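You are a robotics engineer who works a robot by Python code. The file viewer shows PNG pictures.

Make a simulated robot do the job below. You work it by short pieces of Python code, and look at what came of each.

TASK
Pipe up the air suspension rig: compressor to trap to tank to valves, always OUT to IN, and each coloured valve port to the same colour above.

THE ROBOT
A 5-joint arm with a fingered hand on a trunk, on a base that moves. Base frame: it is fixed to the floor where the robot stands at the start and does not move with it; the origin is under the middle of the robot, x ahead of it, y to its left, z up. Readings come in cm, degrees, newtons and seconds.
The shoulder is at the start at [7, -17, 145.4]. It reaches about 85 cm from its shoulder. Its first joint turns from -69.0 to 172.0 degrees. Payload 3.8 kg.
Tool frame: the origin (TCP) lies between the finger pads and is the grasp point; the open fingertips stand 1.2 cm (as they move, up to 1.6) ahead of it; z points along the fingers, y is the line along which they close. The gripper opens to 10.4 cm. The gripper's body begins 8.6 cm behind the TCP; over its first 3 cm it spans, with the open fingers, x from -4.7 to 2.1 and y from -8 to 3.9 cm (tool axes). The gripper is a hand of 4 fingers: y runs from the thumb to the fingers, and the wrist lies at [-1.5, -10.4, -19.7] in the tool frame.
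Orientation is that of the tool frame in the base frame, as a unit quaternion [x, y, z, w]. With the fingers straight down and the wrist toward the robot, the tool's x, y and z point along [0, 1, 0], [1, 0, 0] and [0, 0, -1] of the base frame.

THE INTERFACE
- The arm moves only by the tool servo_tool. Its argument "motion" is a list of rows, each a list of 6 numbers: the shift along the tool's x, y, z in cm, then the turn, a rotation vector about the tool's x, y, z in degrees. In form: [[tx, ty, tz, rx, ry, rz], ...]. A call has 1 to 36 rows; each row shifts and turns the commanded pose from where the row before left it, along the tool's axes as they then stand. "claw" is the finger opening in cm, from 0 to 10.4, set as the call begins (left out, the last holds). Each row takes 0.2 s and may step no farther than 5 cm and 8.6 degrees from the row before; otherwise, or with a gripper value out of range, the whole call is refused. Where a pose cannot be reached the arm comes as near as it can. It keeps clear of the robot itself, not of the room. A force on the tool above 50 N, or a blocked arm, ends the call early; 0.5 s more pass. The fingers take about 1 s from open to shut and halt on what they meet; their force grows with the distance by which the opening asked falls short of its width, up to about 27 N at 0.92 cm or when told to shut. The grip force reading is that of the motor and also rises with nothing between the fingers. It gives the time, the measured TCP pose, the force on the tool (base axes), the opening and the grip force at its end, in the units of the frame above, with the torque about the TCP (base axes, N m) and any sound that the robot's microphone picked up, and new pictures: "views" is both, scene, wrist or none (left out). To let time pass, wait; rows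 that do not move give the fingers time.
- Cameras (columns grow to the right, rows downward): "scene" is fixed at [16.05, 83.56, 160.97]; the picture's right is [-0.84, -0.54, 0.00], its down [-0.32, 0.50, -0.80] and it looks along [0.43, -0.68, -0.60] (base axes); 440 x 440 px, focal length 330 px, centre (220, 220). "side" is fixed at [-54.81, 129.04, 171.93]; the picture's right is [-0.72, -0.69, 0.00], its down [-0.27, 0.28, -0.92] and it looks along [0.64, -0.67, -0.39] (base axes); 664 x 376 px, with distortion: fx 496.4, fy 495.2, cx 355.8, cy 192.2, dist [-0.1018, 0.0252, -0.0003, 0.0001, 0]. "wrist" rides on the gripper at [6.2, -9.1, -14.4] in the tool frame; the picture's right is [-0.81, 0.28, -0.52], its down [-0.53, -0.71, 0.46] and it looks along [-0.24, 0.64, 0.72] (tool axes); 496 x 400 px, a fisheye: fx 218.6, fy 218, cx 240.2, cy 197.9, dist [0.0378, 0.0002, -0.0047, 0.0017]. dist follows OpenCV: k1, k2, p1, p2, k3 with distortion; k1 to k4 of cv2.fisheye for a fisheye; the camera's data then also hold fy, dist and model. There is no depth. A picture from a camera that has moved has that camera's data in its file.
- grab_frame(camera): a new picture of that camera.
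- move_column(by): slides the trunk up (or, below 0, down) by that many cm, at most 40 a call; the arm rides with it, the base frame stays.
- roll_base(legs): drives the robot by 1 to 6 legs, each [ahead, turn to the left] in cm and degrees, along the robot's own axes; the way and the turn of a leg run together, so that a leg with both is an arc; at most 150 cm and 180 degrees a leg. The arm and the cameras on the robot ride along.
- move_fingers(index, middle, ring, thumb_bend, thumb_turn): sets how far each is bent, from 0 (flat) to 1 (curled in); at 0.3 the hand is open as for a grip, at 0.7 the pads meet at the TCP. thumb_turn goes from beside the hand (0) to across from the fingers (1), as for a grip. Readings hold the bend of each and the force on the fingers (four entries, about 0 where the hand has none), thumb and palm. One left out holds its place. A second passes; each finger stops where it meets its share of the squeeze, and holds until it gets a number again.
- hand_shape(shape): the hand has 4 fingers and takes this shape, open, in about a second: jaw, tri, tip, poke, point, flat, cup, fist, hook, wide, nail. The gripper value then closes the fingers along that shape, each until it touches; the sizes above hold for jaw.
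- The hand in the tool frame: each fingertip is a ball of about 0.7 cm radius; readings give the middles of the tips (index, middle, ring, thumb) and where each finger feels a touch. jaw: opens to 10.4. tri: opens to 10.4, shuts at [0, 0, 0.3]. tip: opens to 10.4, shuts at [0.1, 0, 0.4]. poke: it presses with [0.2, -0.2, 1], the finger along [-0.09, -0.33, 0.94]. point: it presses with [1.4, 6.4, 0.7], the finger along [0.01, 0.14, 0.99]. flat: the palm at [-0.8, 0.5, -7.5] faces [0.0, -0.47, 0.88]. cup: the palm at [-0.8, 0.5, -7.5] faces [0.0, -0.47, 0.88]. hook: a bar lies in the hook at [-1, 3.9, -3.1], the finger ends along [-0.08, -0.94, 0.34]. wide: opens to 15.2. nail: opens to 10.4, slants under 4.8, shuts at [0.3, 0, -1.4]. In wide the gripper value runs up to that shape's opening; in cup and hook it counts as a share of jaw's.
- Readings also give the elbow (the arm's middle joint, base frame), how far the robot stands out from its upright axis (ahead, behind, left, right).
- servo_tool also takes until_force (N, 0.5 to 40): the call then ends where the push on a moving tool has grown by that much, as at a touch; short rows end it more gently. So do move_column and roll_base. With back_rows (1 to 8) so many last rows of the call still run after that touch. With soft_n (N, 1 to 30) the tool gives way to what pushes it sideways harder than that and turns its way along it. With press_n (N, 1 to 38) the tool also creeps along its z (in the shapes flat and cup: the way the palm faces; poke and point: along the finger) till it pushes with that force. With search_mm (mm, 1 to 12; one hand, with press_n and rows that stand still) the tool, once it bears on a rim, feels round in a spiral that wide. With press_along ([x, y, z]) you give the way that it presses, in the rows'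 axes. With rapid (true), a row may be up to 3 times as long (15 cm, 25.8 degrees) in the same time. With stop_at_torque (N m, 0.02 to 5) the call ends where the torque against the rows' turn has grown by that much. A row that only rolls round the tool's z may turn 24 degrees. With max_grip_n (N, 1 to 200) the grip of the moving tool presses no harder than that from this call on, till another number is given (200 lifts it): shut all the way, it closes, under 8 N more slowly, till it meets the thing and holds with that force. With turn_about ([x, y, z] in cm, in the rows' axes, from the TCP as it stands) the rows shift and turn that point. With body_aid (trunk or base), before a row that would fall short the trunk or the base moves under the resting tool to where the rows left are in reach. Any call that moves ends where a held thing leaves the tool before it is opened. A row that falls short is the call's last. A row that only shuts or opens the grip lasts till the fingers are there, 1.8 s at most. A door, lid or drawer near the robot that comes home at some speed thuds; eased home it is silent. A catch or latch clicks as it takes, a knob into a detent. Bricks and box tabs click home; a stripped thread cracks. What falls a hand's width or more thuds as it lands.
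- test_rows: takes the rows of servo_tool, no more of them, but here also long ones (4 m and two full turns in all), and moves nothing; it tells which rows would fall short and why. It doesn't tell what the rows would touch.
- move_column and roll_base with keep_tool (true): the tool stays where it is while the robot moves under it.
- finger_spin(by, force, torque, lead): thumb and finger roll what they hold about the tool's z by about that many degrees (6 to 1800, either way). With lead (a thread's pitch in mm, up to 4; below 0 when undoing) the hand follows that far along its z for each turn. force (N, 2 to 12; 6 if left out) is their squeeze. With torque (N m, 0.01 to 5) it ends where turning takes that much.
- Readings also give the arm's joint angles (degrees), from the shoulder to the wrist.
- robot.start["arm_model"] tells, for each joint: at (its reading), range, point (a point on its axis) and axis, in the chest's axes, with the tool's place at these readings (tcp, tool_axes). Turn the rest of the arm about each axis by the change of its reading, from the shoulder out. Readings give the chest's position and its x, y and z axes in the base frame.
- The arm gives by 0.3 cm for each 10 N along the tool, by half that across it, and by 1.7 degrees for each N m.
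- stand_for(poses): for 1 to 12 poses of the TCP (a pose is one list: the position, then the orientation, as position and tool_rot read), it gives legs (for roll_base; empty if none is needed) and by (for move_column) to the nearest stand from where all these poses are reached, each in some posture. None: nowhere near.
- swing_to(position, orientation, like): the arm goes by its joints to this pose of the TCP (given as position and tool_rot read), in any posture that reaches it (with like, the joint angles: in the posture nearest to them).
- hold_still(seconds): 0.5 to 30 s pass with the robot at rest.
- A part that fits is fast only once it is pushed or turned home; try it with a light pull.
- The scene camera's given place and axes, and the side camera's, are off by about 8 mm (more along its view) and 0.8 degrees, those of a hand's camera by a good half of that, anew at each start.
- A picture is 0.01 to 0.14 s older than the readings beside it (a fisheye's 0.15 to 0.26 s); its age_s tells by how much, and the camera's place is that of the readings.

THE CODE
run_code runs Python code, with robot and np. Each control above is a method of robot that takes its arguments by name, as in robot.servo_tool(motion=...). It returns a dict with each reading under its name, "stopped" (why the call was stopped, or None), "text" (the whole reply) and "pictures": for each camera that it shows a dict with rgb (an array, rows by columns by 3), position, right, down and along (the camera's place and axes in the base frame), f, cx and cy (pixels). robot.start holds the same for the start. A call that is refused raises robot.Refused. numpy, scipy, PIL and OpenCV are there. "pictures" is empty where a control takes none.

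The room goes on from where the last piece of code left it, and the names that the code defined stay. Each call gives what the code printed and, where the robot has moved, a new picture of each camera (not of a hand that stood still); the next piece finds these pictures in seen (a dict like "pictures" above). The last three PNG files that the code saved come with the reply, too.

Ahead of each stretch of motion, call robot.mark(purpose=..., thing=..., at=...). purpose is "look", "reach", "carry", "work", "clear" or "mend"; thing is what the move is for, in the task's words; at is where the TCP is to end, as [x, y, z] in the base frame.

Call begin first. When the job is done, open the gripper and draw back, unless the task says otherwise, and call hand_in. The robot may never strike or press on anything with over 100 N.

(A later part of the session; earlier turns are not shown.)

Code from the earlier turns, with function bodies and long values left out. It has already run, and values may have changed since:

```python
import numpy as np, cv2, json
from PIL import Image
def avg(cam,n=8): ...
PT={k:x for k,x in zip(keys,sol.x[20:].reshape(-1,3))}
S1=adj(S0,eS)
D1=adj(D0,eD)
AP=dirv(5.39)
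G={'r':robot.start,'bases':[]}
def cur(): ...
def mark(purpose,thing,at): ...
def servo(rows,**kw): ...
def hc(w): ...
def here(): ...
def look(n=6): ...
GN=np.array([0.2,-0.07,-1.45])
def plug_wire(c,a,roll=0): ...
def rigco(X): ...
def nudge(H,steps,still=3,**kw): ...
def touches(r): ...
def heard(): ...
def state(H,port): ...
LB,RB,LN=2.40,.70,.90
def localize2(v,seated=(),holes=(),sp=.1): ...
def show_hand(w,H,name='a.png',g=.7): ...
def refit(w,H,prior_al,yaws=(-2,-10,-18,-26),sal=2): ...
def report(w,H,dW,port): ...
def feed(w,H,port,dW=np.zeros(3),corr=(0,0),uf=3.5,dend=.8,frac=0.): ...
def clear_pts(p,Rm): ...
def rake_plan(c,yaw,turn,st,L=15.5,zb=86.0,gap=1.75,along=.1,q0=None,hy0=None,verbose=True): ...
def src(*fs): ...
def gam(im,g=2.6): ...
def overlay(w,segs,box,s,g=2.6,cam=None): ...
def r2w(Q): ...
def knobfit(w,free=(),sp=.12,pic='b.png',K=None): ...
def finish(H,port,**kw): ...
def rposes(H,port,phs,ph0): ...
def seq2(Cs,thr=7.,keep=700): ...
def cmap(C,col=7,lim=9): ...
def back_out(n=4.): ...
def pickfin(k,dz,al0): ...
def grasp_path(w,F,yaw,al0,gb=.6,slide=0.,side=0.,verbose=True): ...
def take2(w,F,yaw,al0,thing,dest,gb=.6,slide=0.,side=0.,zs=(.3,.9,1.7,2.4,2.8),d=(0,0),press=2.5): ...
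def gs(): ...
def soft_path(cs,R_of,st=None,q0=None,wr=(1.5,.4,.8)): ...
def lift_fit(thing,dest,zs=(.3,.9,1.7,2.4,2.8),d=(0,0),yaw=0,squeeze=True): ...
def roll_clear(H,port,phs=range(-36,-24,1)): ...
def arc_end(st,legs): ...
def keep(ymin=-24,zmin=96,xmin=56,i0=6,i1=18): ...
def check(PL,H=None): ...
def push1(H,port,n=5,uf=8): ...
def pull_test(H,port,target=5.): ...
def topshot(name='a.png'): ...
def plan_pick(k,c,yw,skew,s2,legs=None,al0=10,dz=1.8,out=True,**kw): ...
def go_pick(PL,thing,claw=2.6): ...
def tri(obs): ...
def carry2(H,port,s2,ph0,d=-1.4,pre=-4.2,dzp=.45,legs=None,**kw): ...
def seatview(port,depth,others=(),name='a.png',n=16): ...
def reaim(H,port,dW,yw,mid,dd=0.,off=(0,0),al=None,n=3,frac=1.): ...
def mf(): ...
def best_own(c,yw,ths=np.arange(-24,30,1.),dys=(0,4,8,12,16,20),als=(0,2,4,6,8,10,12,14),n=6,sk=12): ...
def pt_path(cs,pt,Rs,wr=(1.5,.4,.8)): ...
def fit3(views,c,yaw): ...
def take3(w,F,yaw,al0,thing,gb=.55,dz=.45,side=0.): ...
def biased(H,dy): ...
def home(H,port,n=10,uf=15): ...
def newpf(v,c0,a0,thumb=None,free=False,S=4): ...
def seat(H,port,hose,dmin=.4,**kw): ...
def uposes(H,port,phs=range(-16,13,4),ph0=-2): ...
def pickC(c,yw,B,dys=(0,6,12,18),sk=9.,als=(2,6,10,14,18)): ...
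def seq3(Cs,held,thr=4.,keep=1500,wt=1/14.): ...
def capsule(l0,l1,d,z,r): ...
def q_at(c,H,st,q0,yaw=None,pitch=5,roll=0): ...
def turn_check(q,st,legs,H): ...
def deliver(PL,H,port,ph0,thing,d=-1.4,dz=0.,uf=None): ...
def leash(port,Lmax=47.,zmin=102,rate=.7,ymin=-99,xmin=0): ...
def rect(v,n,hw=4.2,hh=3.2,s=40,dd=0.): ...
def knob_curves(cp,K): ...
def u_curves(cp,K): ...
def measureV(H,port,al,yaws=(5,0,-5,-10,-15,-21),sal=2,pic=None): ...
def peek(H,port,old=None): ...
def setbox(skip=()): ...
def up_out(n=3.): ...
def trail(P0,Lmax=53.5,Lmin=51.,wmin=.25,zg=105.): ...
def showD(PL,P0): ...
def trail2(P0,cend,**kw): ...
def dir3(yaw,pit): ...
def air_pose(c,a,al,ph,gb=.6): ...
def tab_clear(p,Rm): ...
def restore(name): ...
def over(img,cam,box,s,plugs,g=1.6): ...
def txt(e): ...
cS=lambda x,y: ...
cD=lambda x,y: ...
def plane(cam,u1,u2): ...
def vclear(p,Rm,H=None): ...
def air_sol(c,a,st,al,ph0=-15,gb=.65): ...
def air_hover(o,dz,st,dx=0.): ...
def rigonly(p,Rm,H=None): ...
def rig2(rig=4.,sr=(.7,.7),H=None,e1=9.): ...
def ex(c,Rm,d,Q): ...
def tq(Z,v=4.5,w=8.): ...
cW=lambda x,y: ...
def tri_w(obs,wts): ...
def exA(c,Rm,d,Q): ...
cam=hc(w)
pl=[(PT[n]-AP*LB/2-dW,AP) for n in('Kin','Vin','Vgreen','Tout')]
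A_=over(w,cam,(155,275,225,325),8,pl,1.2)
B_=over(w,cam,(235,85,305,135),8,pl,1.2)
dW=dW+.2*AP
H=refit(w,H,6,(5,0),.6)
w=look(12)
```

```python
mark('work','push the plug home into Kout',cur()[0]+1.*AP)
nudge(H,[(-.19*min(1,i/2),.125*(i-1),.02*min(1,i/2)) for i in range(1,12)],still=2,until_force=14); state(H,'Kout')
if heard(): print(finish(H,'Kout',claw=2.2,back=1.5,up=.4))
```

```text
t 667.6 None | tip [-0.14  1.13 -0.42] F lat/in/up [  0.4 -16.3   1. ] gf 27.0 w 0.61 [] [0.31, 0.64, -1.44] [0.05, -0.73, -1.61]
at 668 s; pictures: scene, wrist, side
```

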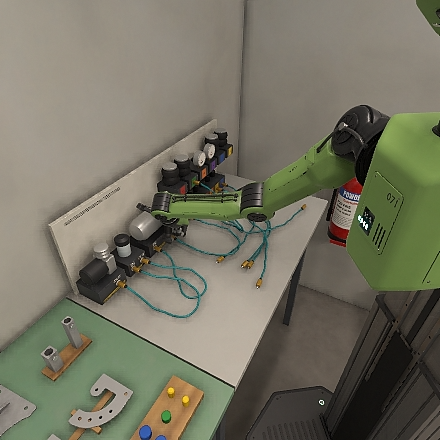

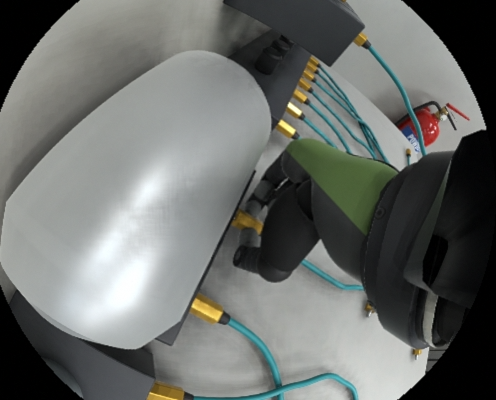

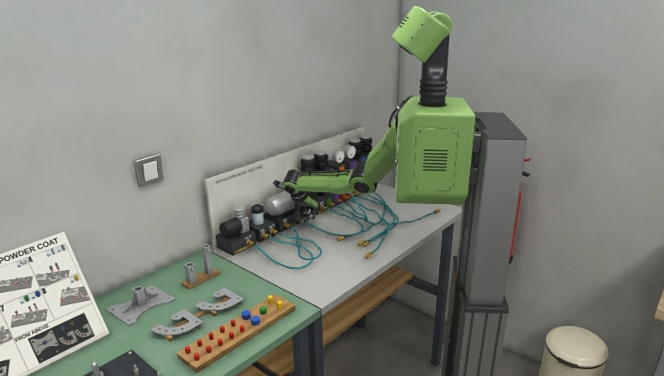

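```python
print(G['r']['text'])
w=look(16); cam=hc(w); dW=localize2(w,['Kin','Vin','Vgreen','Vpurple','Vred','Vorange','Tout'])+.2*AP
r=G['r']; m=(np.array(touches(r)[0])+touches(r)[3])/2; print('pinch',rigco(w['tp']+w['tR']@m+dW)-rigco(PT['Kout']))
pl=[(PT[n]-AP*LB/2-dW,AP) for n in('Kin','Vin','Vgreen','Kout')]
A_=over(w,cam,(180,285,250,335),8,pl,1.2); B_=over(w,cam,(215,195,285,245),8,pl,1.5); C_=over(w,cam,(255,95,325,145),8,pl,1.2)
Image.fromarray(np.vstack([A_,B_,C_])).save('a.png')
sc=avg('scene',24); sd=avg('side',24); pl=[(PT[n]-AP*LB/2,AP) for n in('Kin','Kout')]
Image.fromarray(np.vstack([over(sc,S1,(150,230,190,255),14,pl),over(sd,D1,(280,205,320,230),14,pl)])).save('b.png')
```

```text
time_s: 667.6
position: [79.57, 18.1, 85.68]
tool_rot: [0.994, 0.06, 0.044, -0.076]
force: [-15.4, -1.6, 0.7]
mean force: [-16.24, -1.01, 1.0]
wrist_torque: [-0.01, -0.25, -0.08]
grip_width: 0.61
grasp_force: 27.0
shape: nail
bend: [0.75, 1.0, 1.0, 0.5, 1.0]
finger forces: [23.0, 0.1, 0.0, 0.0, 25.0, 0.1]
fingertips: [[0.31, 0.85, -1.39], [-0.89, -0.32, -5.75], [-2.52, -0.41, -6.6], [-0.12, -1.02, -1.62]]
touch: [[0.31, 0.64, -1.44], -, -, [0.05, -0.73, -1.61]]
joint angles: [24.8, 31.9, 0.0, 53.0, 0.0, -86.3, 109.8]
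elbow: [49.2, 15.95, 112.41]
joints allow a turn about the tool's z of: [20.0, -10.0]
trunk travel left (down, up): [-82.7, 11.3]
robot x, y, heading: [9.67, 28.01, 40.7]
stands out: [56.4, 27.2, 30.9, 58.3]
chest position: [9.58, 28.07, 137.43]
chest axes: [[0.7561, 0.6545, 0.0021], [-0.6545, 0.7561, -0.0014], [-0.0026, -0.0003, 1.0]]
hand shift [-0.03  0.    0.06] sd [0.04 0.1  0.03] [('Kin', [1.0, -0.0, -0.05], [0.03, 45.7, -3.49], 514), ('Vin', [0.57, 0.0, -0.82], [0.17, 22.81, -1.24], 45), ('Vgreen', [0.5, -0.0, -0.87], [0.14, 12.88, -1.86], 57), ('Vpurple', [0.44, -0.0, -0.9], [0.26, 69.54, -0.44], 31), ('Vred', [0.39, 0.0, -0.92], [-0.19, 37.55, -0.24], 22), ('Vorange', [0.35, -0.0, -0.94], [0.02, 57.37, -0.59], 22)]
pinch [-0.11 -1.69 -0.39]
at 668 s; pictures: a.png, b.png
```

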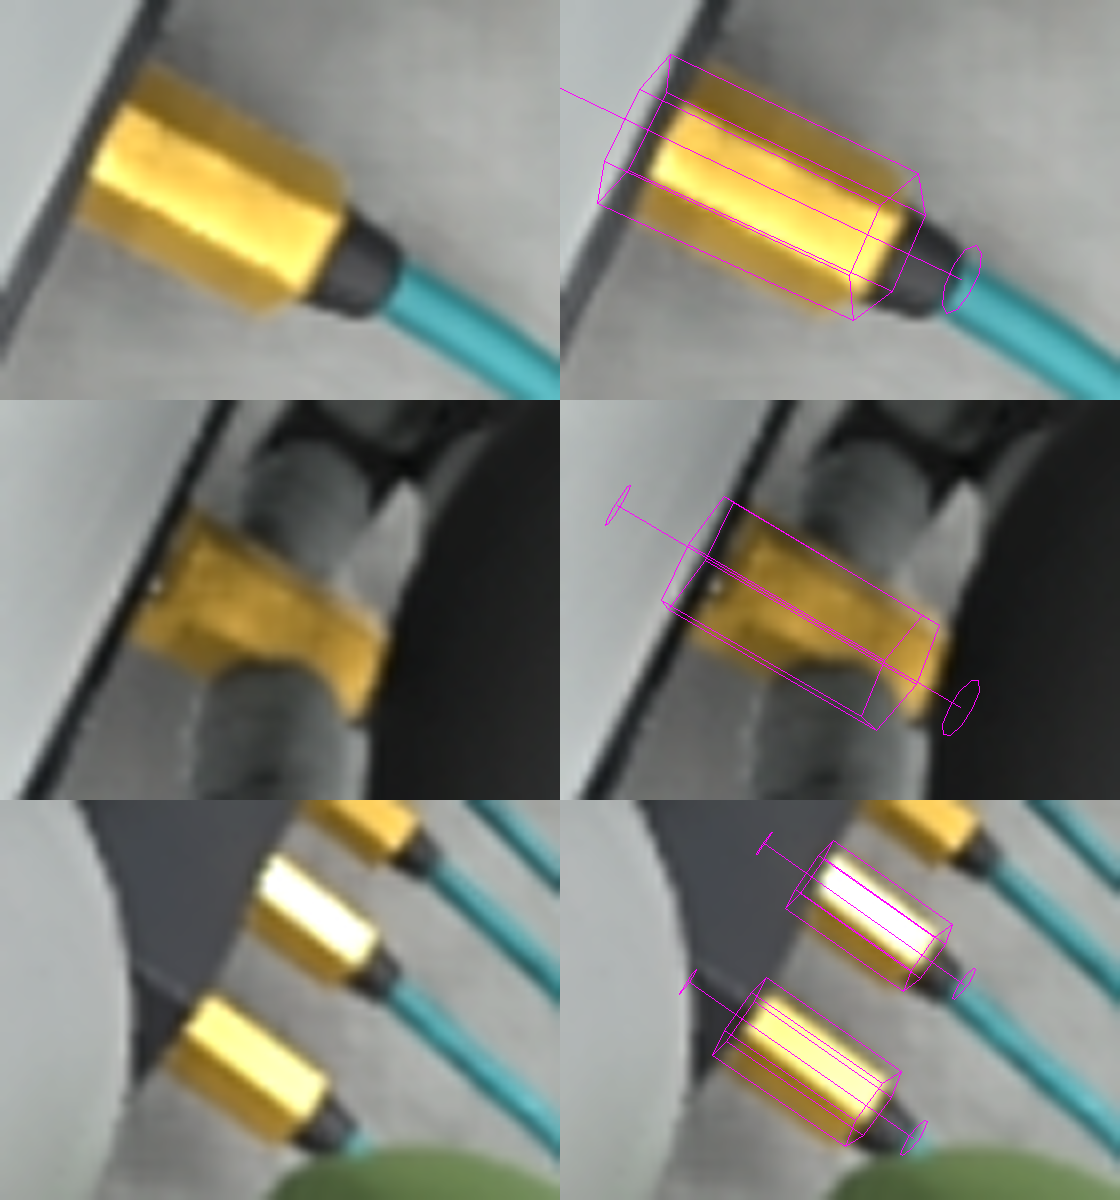

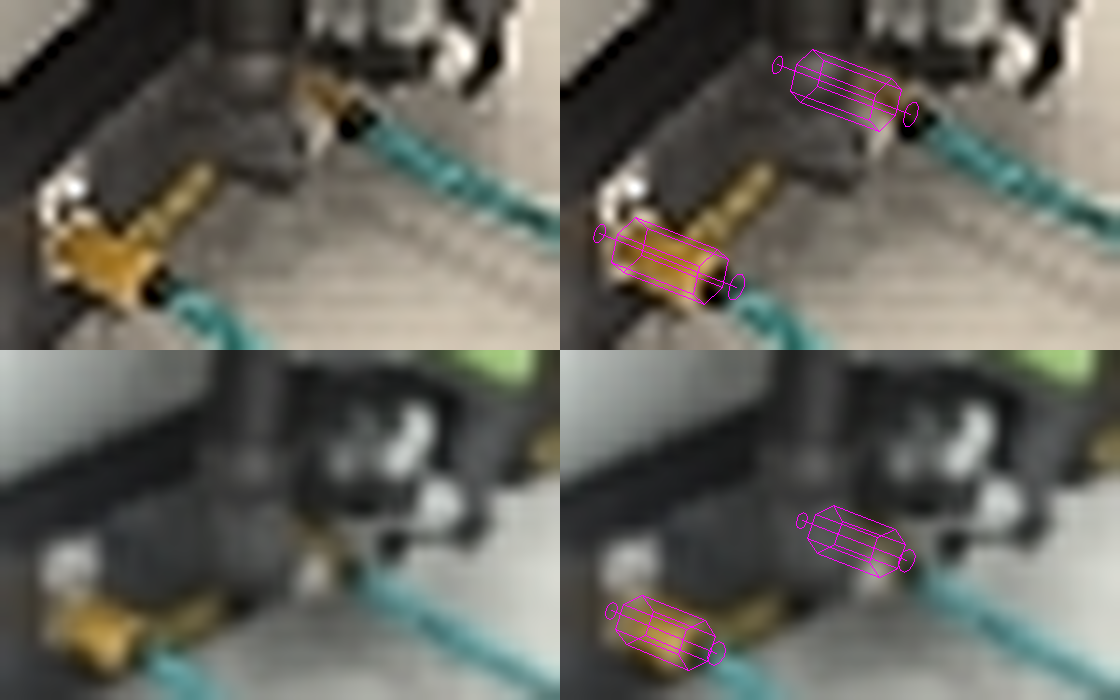

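```python
nudge(H,[(.02,-.1,.12),(.04,-.1,.24),(.05,-.05,.33),(.05,.08,.36),(.05,.2,.37)],still=2,until_force=5); state(H,'Kout')
```

```text
t 669.2 None | tip [-0.19  1.37 -0.21] F lat/in/up [ -0.9 -16.1  -2.2] gf 27.2 w 0.61 [] [0.24, 0.6, -1.4] [0.09, -0.73, -1.53]
at 669 s; pictures: scene, wrist, side
```

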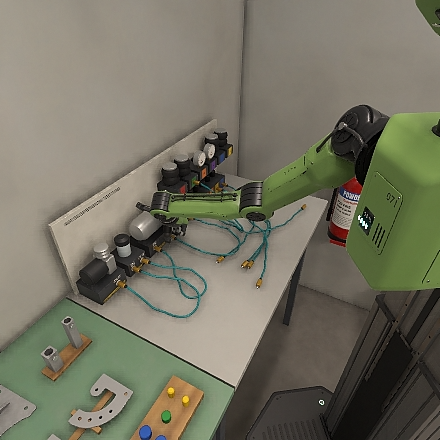

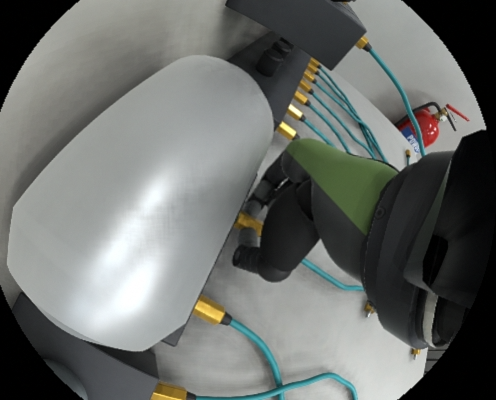

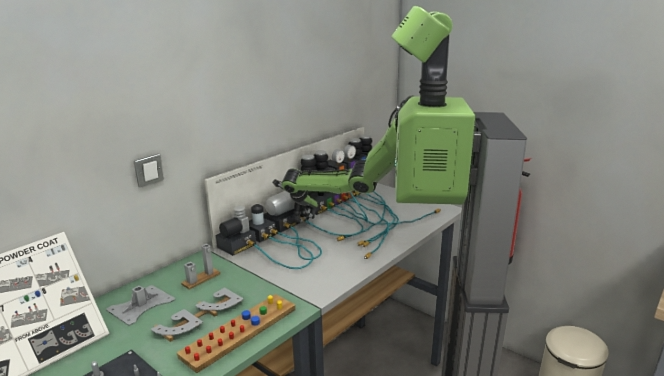

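```python
def kview():
    w=look(16); cam=hc(w); dW=localize2(w,['Kin','Vin','Vgreen','Vorange'])
    r=G['r']; m=(np.array(touches(r)[0])+touches(r)[3])/2 if touches(r)[0] and touches(r)[3] else GN; print('pinch',rigco(w['tp']+w['tR']@m+dW)-rigco(PT['Kout']))
    pl=[(PT[n]-AP*LB/2-dW,AP) for n in('Kin','Vin','Vgreen','Kout')]
    A_=over(w,cam,(180,285,250,335),8,pl,1.2); B_=over(w,cam,(215,195,285,245),8,pl,1.5); C_=over(w,cam,(255,95,325,145),8,pl,1.2)
    Image.fromarray(np.vstack([A_,B_,C_])).save('a.png')
    sc=avg('scene',24); sd=avg('side',24); pl=[(PT[n]-AP*LB/2,AP) for n in('Kin','Kout')]
    Image.fromarray(np.vstack([over(sc,S1,(150,230,190,255),14,pl),over(sd,D1,(280,205,320,230),14,pl)])).save('b.png'); return w,dW
w,dW=kview(); print(G['r']['wrist_torque'],G['r']['mean force'],G['r']['finger forces'],G['r']['fingertips'])
```

```text
hand shift [0.08 0.   0.02] sd [0.04 0.1  0.04] [('Kin', [1.0, 0.0, -0.04], [-0.07, 46.12, -3.47], 575), ('Vin', [0.58, 0.0, -0.81], [0.02, 20.77, -1.33], 72), ('Vgreen', [0.51, 0.0, -0.86], [0.0, 12.29, -2.4], 75), ('Vorange', [0.36, 0.0, -0.93], [-0.02, 4.38, -0.88], 21)]
pinch [-0.05 -1.7  -0.23]
[0.04, -0.22, -0.07] [-15.92, -2.29, -2.2] [24.1, 0.0, 0.0, 0.1, 24.5, 0.1] [[0.31, 0.85, -1.39], [-0.89, -0.32, -5.75], [-2.52, -0.41, -6.6], [0.07, -1.09, -1.55]]
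at 669 s; pictures: a.png, b.png
```

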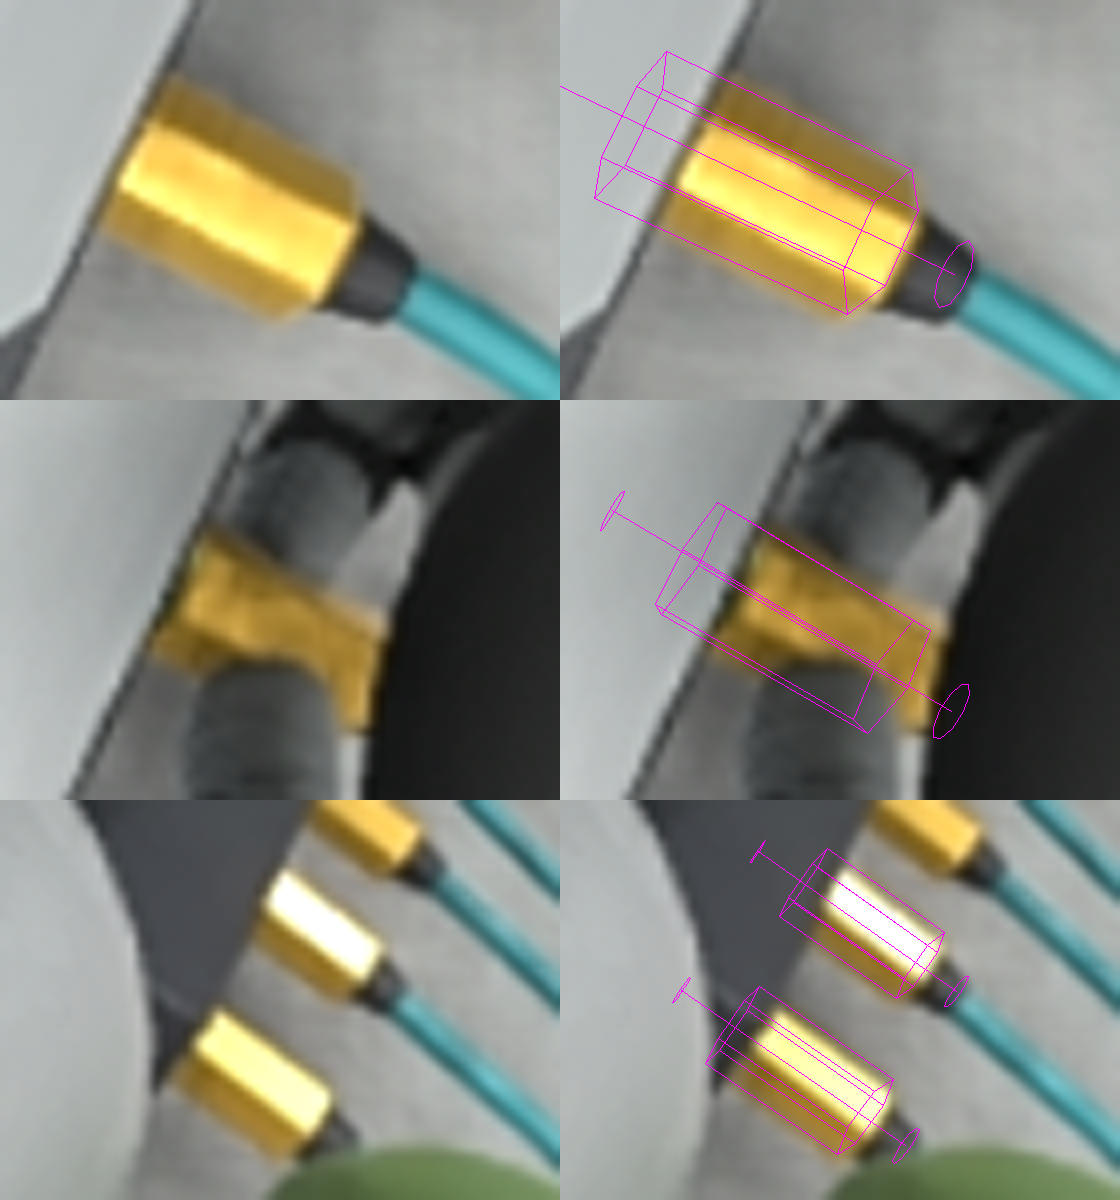

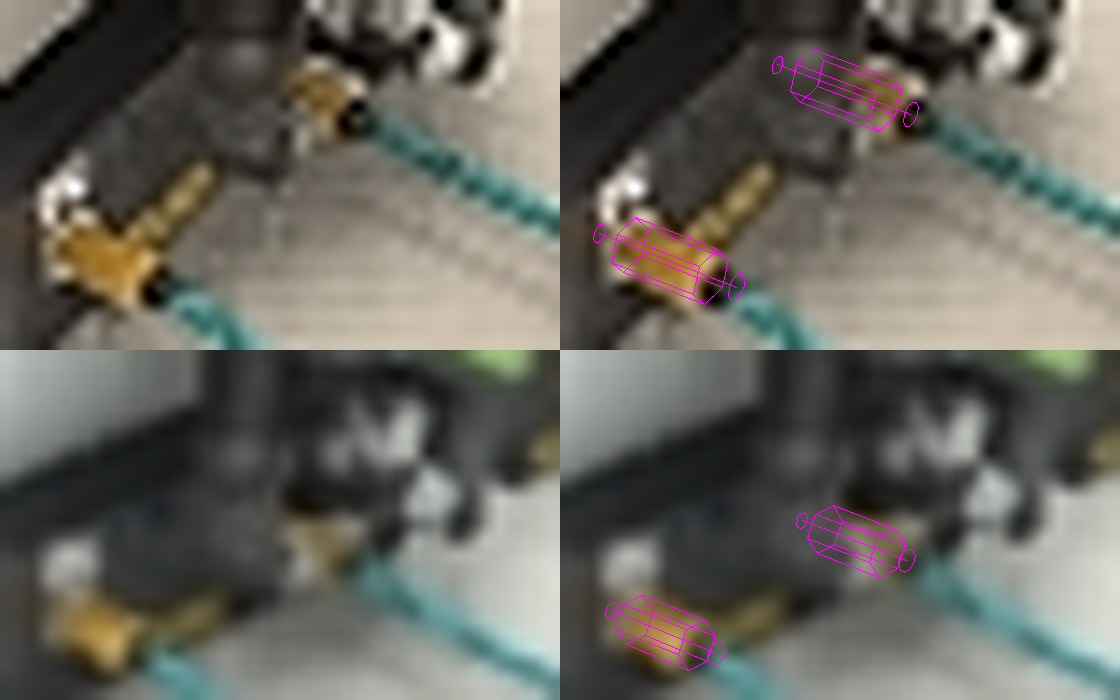

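```python
mark('mend','plug in Kout: take a new hold farther back',cur()[0]-1.*AP)
Hp=dict(H,tip=GN)
nudge(Hp,[(0,-.3,-.07),(0,-.55,-.14),(0,-.68,-.17)],still=2); gs(); f=mf()
if abs(f[1])<4.5:
    nudge(Hp,[(0,0,0),(0,0,0),(0,-.2,0),(0,-.35,0)],still=1,claw=1.4); gs()
w,dW=kview()
```

```text
t 670.3 w 0.62 gf 26.9 touch [0.47, 0.57, -1.36] [0.1, -0.69, -1.49] F [-1.2 -6.4 -0.6] tips [0.31, 0.85, -1.39] [0.19, -1.08, -1.54]
hand shift [ 0.06  0.   -0.03] sd [0.04 0.1  0.04] [('Kin', [1.0, 0.0, -0.05], [-0.07, 44.95, -2.48], 502), ('Vin', [0.58, -0.0, -0.82], [0.02, 22.15, -1.02], 86), ('Vgreen', [0.5, -0.0, -0.86], [0.0, 12.42, -1.72], 84), ('Vorange', [0.36, -0.0, -0.93], [-0.15, -6.88, -0.46], 19)]
pinch [-0.01 -1.75 -0.3 ]
at 670 s; pictures: scene, wrist, side, a.png, b.png
```

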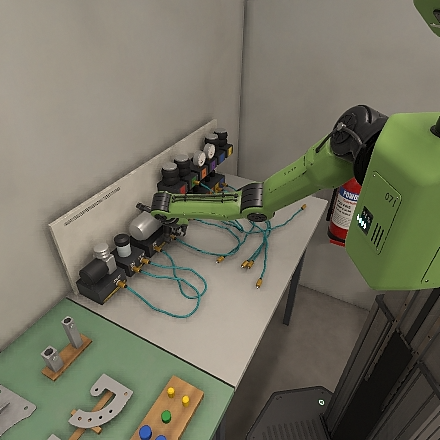

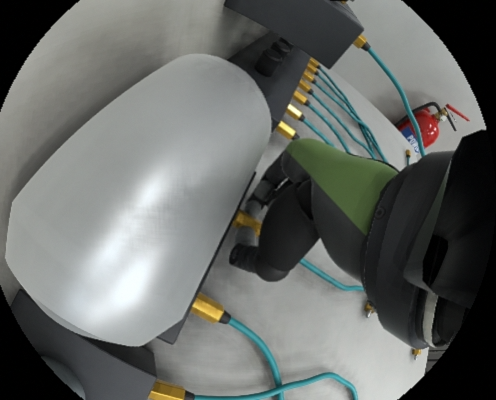

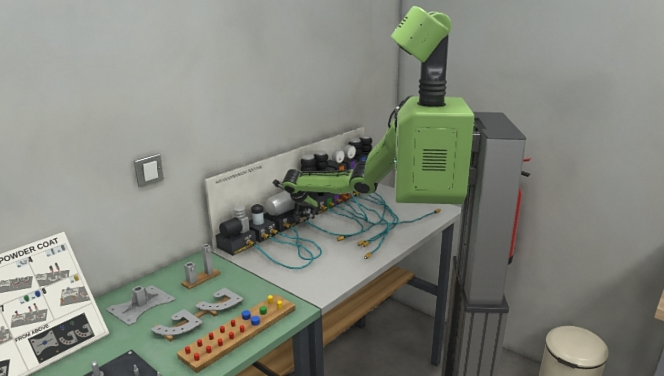

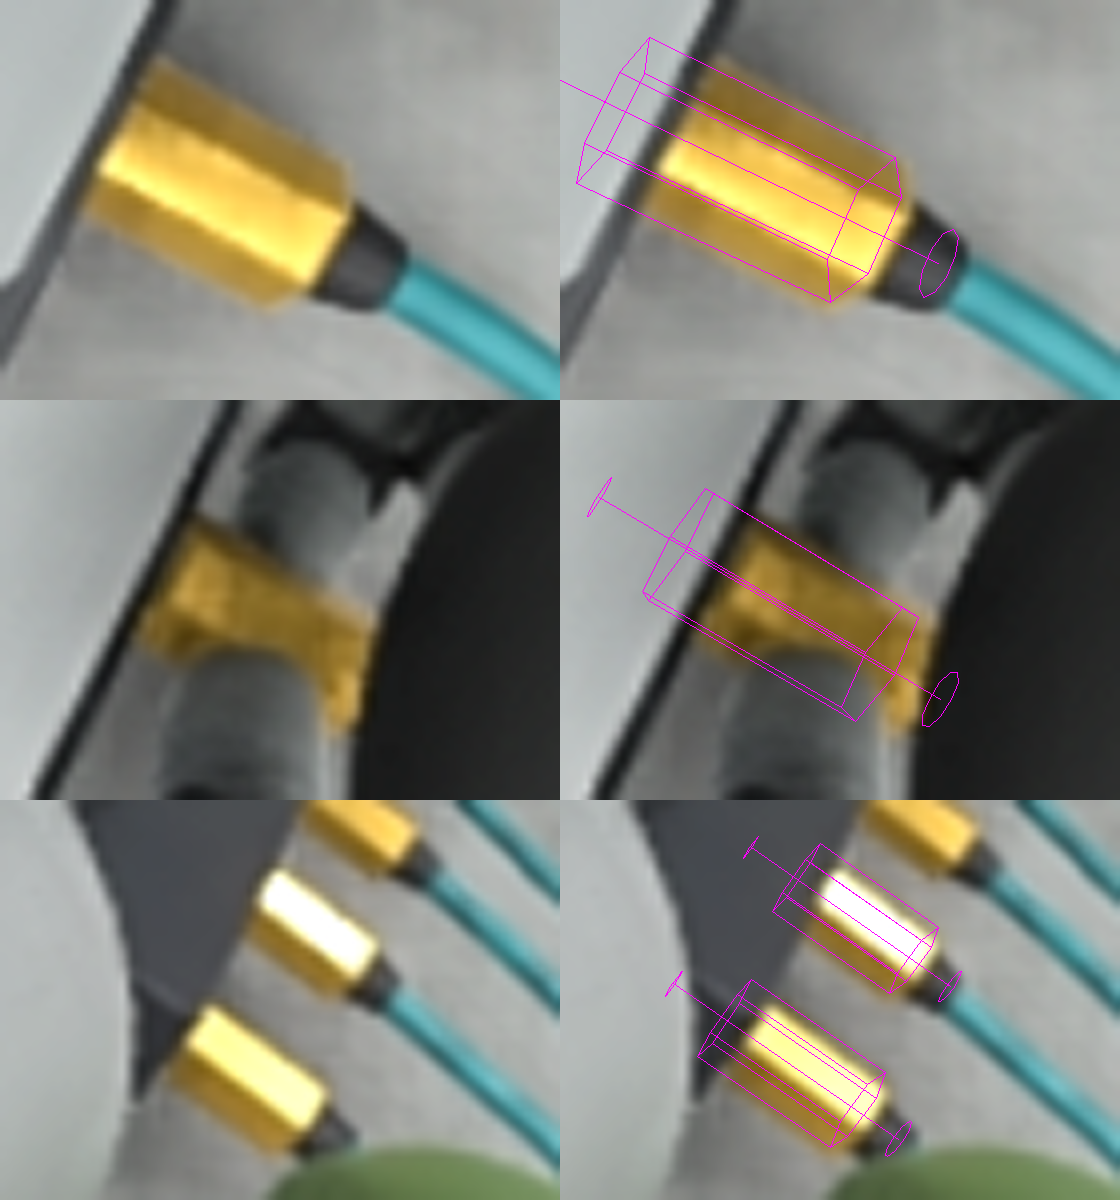

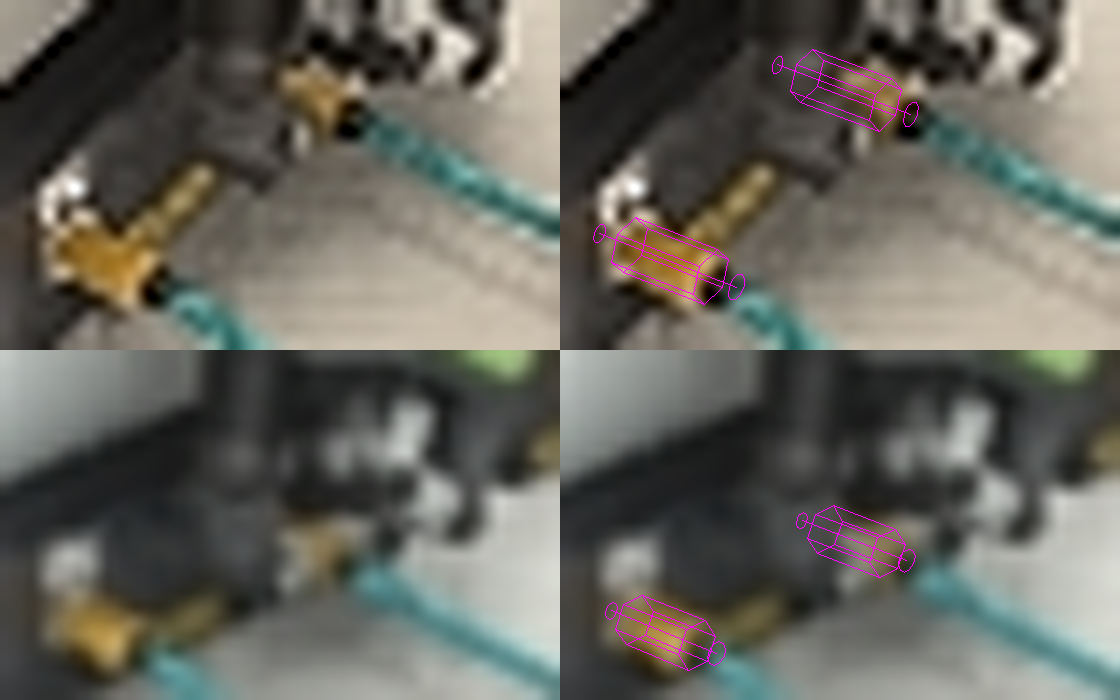

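```python
nudge(Hp,[(-.02,-.2,0),(-.03,-.35,0),(-.03,-.55,.03),(-.03,-.75,.06),(-.03,-.85,.08)],still=1,claw=1.4); gs()
w,dW=kview()
```

```text
t 671.9 w 1.42 gf 0.0 touch None [0.19, -0.81, -1.48] F [0.3 0.7 1.3] tips [0.31, 1.42, -1.39] [0.17, -1.5, -1.53]
hand shift [ 0.06  0.   -0.02] sd [0.04 0.1  0.04] [('Kin', [1.0, -0.0, -0.06], [-0.05, 45.73, -3.26], 443), ('Vin', [0.58, 0.0, -0.81], [0.01, 23.61, -1.39], 46), ('Vgreen', [0.51, 0.0, -0.86], [-0.05, 10.91, -1.98], 60), ('Vorange', [0.36, 0.0, -0.93], [-0.05, 7.82, -0.56], 19)]
pinch [-0.02 -2.47  0.01]
at 672 s; pictures: scene, wrist, side, a.png, b.png
```

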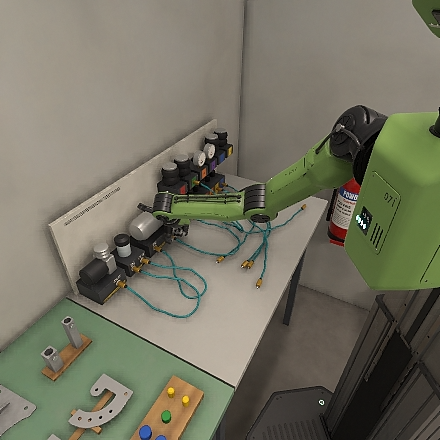

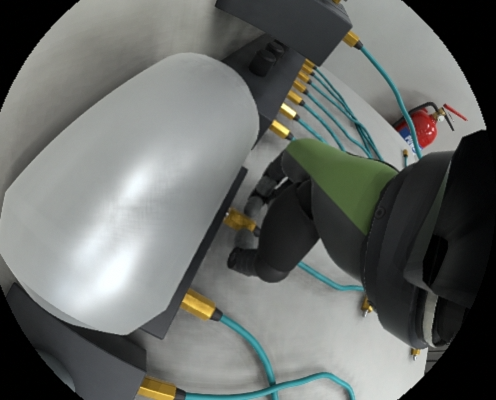

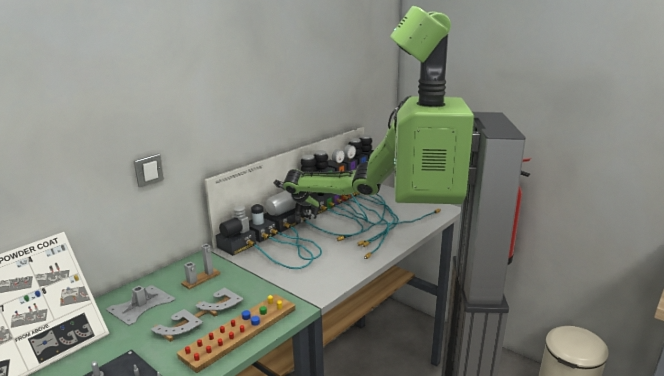

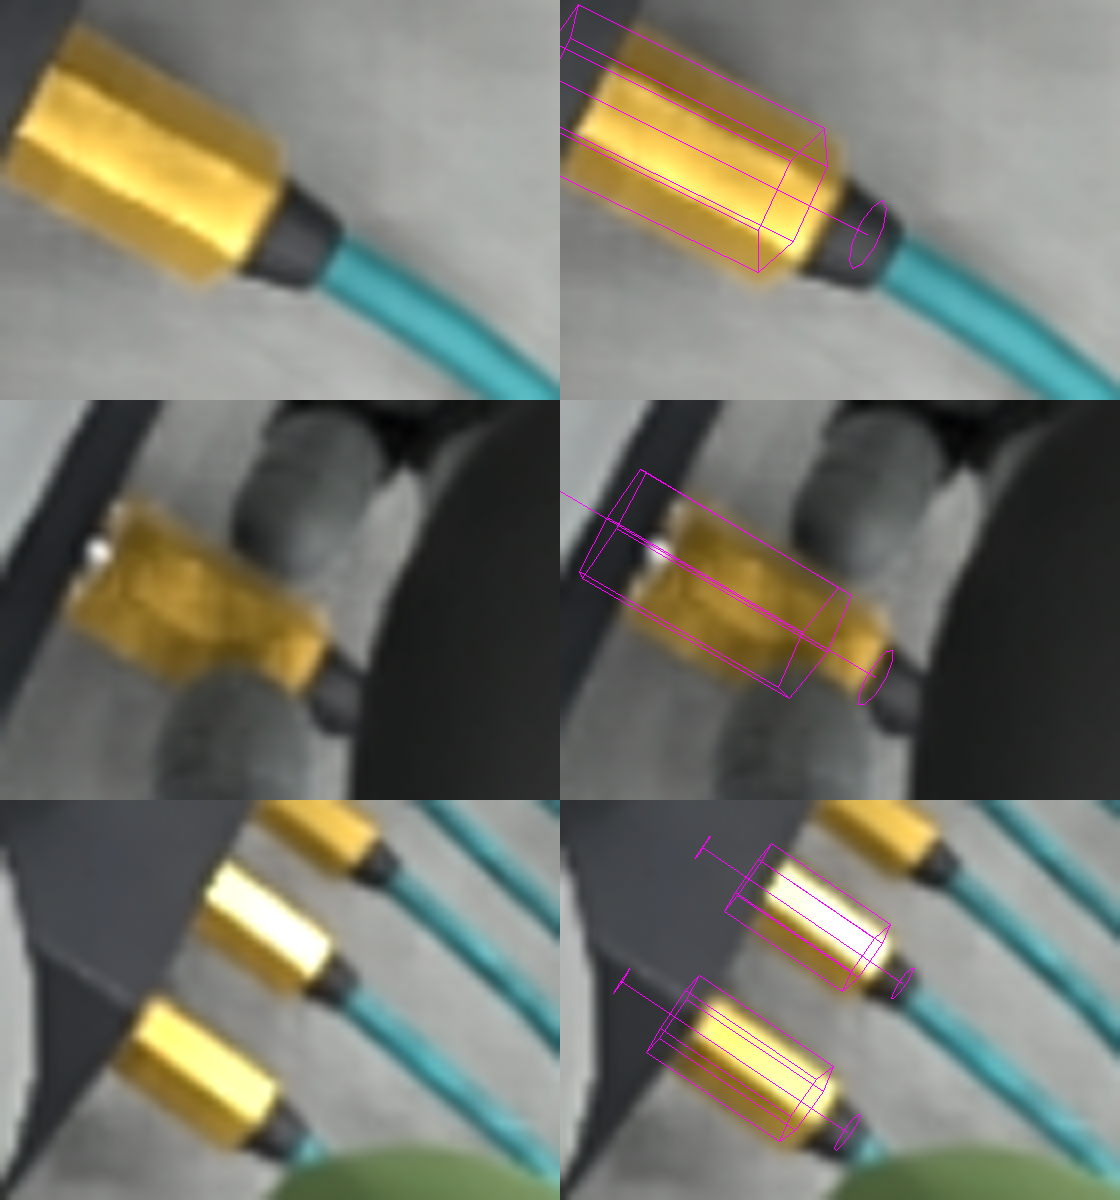

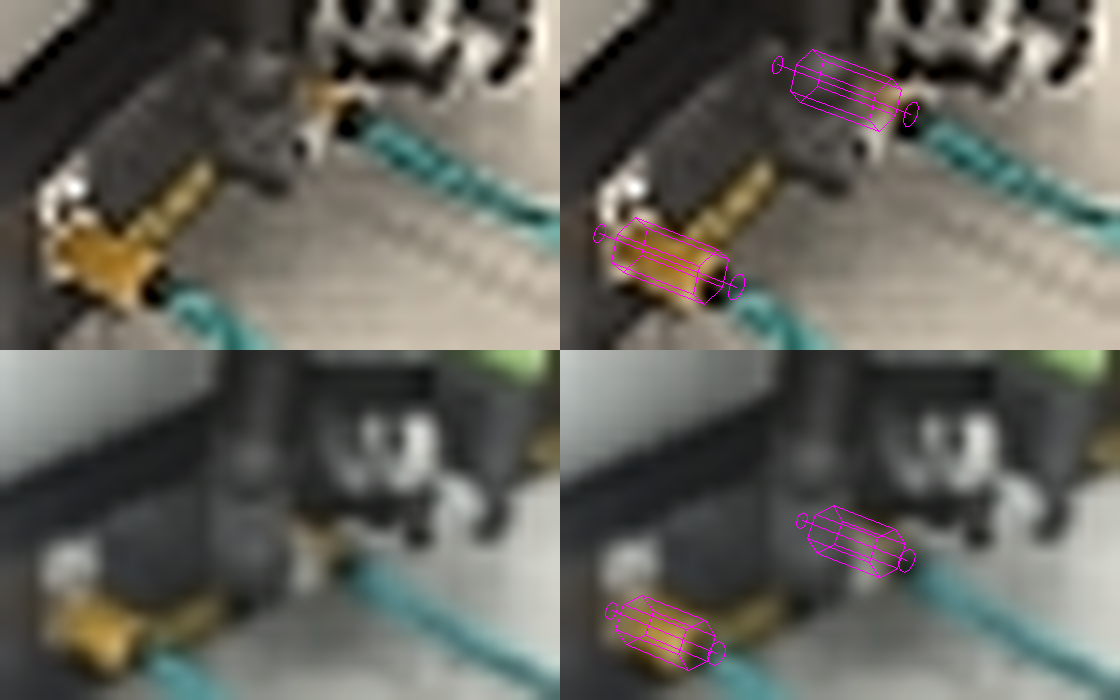

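```python
servo([[0]*6]*3,claw=0,max_grip_n=200); gs()
w,dW=kview(); print(G['r']['wrist_torque'])
```

```text
t 673.6 w 0.69 gf 27.3 touch [0.45, 0.59, -1.37] [0.32, -0.71, -1.54] F [0.4 0.1 0.2] tips [0.42, 0.94, -1.32] [0.24, -1.12, -1.62]
hand shift [0.09 0.   0.04] sd [0.04 0.1  0.04] [('Kin', [1.0, 0.0, -0.06], [-0.07, 45.73, -3.6], 454), ('Vin', [0.58, 0.0, -0.81], [-0.01, 22.64, -1.64], 51), ('Vgreen', [0.51, 0.0, -0.86], [-0.06, 11.26, -1.9], 52), ('Vorange', [0.36, 0.0, -0.93], [0.08, 24.0, -0.89], 15)]
pinch [ 0.02 -2.34  0.06]
[-0.03, 0.01, -0.01]
at 674 s; pictures: scene, wrist, side, a.png, b.png
```

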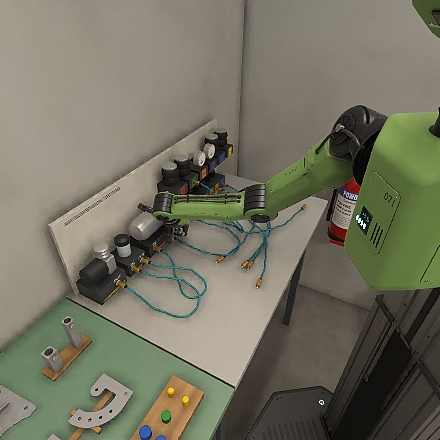

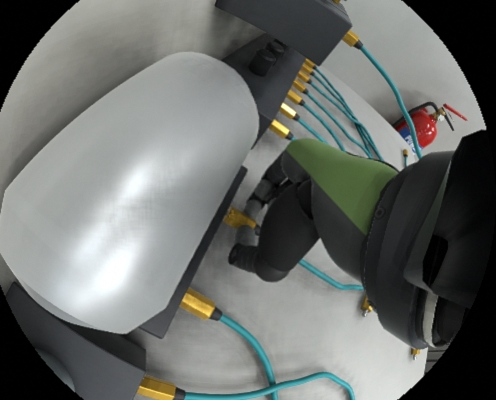

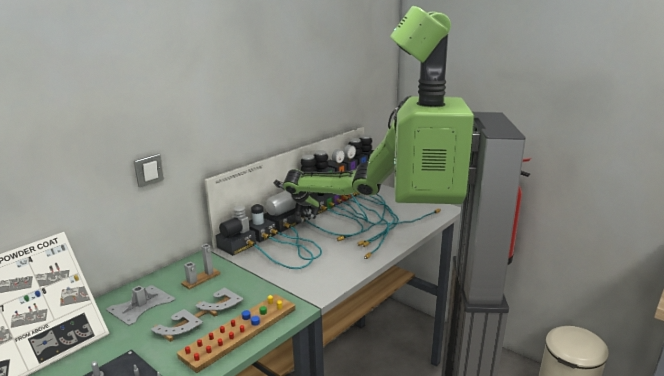

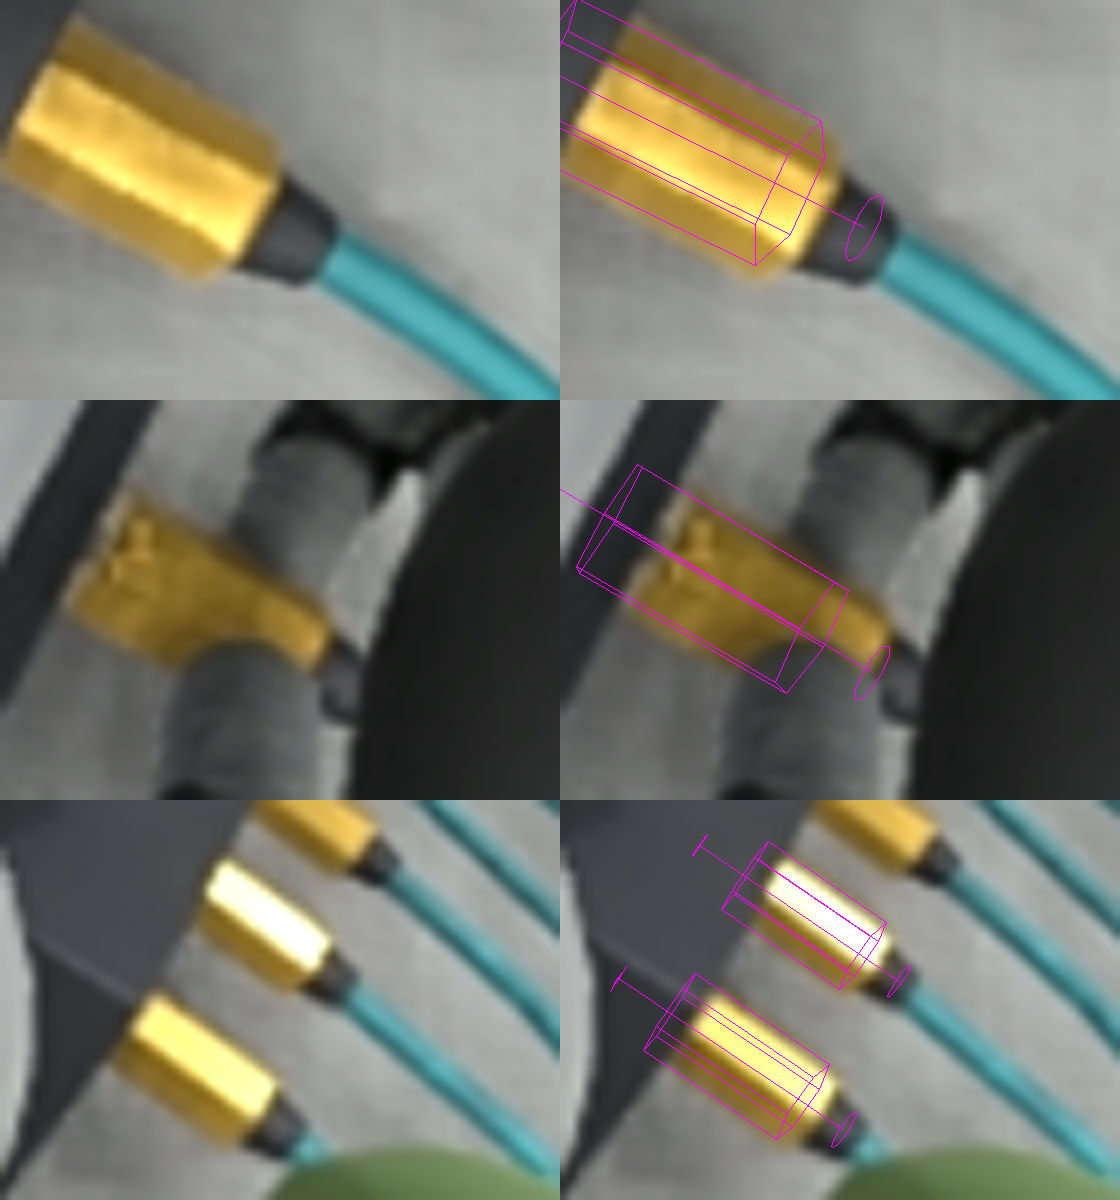

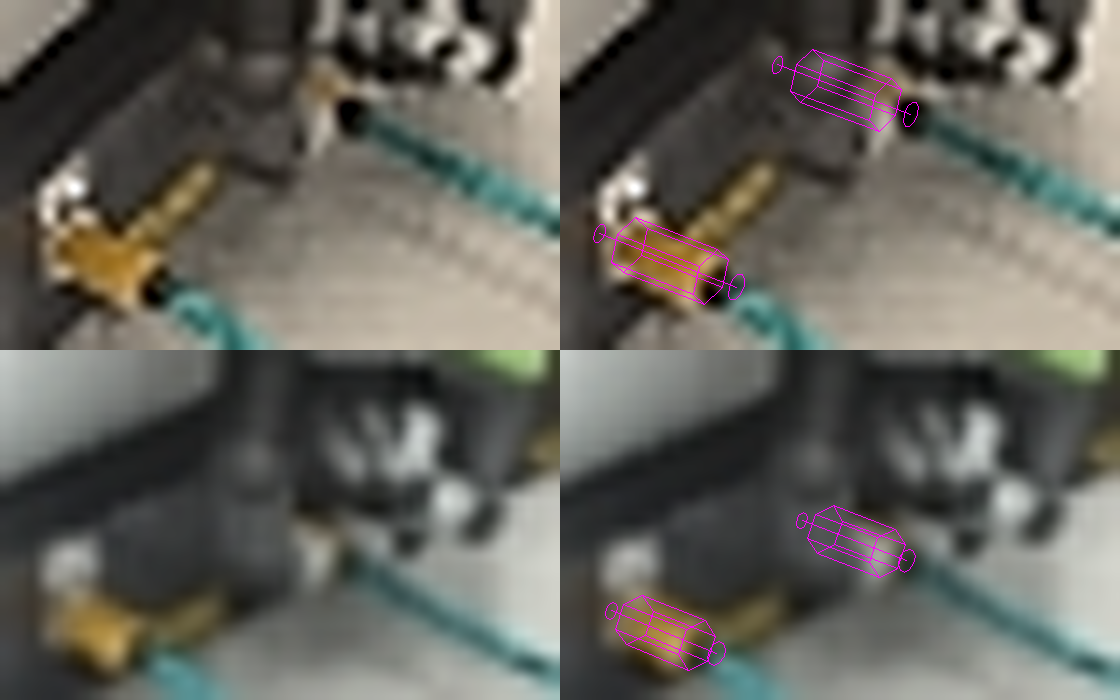

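```python
p,Rm=here(); at=Rm.T@AP; H2=dict(H,a=at,tip=np.array([.38,-.06,-1.46])+at*2.7); G['dW']=dW+.2*AP
mark('work','push the plug home into Kout',cur()[0]+.7*AP)
nudge(H2,[(0,.125*i,.018*i) for i in range(1,11)],still=2,until_force=15.5); state(H2,'Kout')
if heard(): print(finish(H2,'Kout',claw=2.2,back=1.5,up=.5))
```

```text
t 676.6 None | tip [-0.03  0.85  0.  ] F lat/in/up [-0.9 -6.3  0.6] gf 27.5 w 0.71 [] [0.37, 0.62, -1.53] [0.1, -0.64, -1.6]
at 677 s; pictures: scene, wrist, side
```

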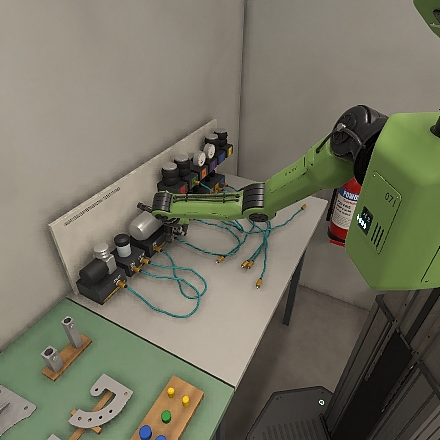

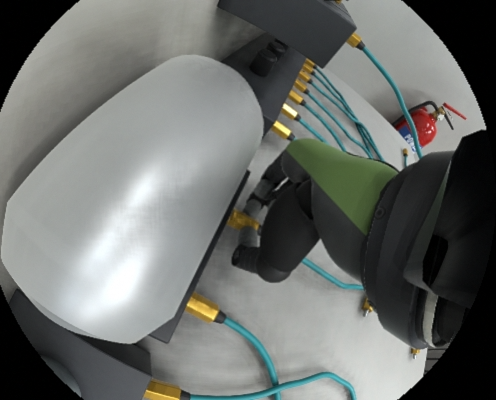

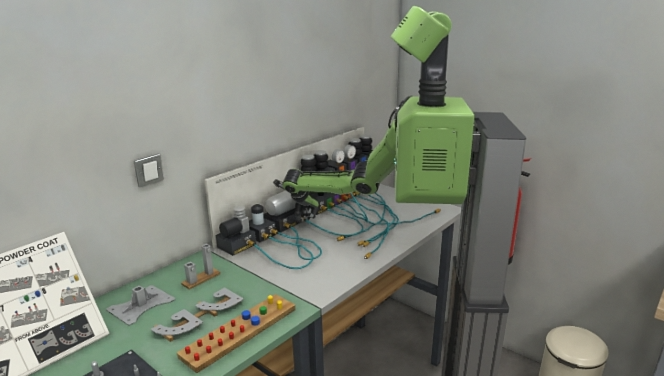

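```python
print(G['r']['text']); w,dW=kview()
```

```text
time_s: 676.6
position: [79.38, 17.96, 86.12]
tool_rot: [0.995, 0.061, 0.044, -0.07]
force: [-6.3, -1.8, -0.8]
mean force: [-6.19, -1.48, 0.64]
wrist_torque: [0.06, -0.08, -0.04]
grip_width: 0.71
grasp_force: 27.5
shape: nail
bend: [0.75, 1.0, 1.0, 0.5, 1.0]
finger forces: [24.2, 0.0, 0.0, 0.0, 23.3, 0.0]
fingertips: [[0.42, 0.94, -1.32], [-0.82, -0.29, -5.76], [-2.52, -0.44, -6.67], [0.14, -1.09, -1.63]]
touch: [[0.37, 0.62, -1.53], -, -, [0.1, -0.64, -1.6]]
joint angles: [23.4, 32.1, 0.0, 56.1, 0.0, -88.3, 110.4]
elbow: [48.81, 15.53, 112.49]
joints allow a turn about the tool's z of: [10.0, -10.0]
a touch in row 10; it went on from row 11
trunk travel left (down, up): [-82.7, 11.3]
robot x, y, heading: [9.67, 28.02, 40.7]
stands out: [56.2, 27.2, 30.9, 58.3]
chest position: [9.88, 28.04, 137.47]
chest axes: [[0.756, 0.6546, 0.0009], [-0.6546, 0.756, -0.0001], [-0.0007, -0.0005, 1.0]]
hand shift [ 0.03  0.   -0.02] sd [0.04 0.1  0.04] [('Kin', [1.0, 0.0, -0.05], [-0.03, 45.62, -1.93], 494), ('Vin', [0.58, 0.0, -0.81], [0.04, 23.84, -1.2], 48), ('Vgreen', [0.51, -0.0, -0.86], [-0.01, 12.8, -1.72], 28), ('Vorange', [0.36, 0.0, -0.93], [-0.08, 3.06, -0.43], 13)]
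pinch [-0.18 -2.18  0.05]
at 677 s; pictures: a.png, b.png
```

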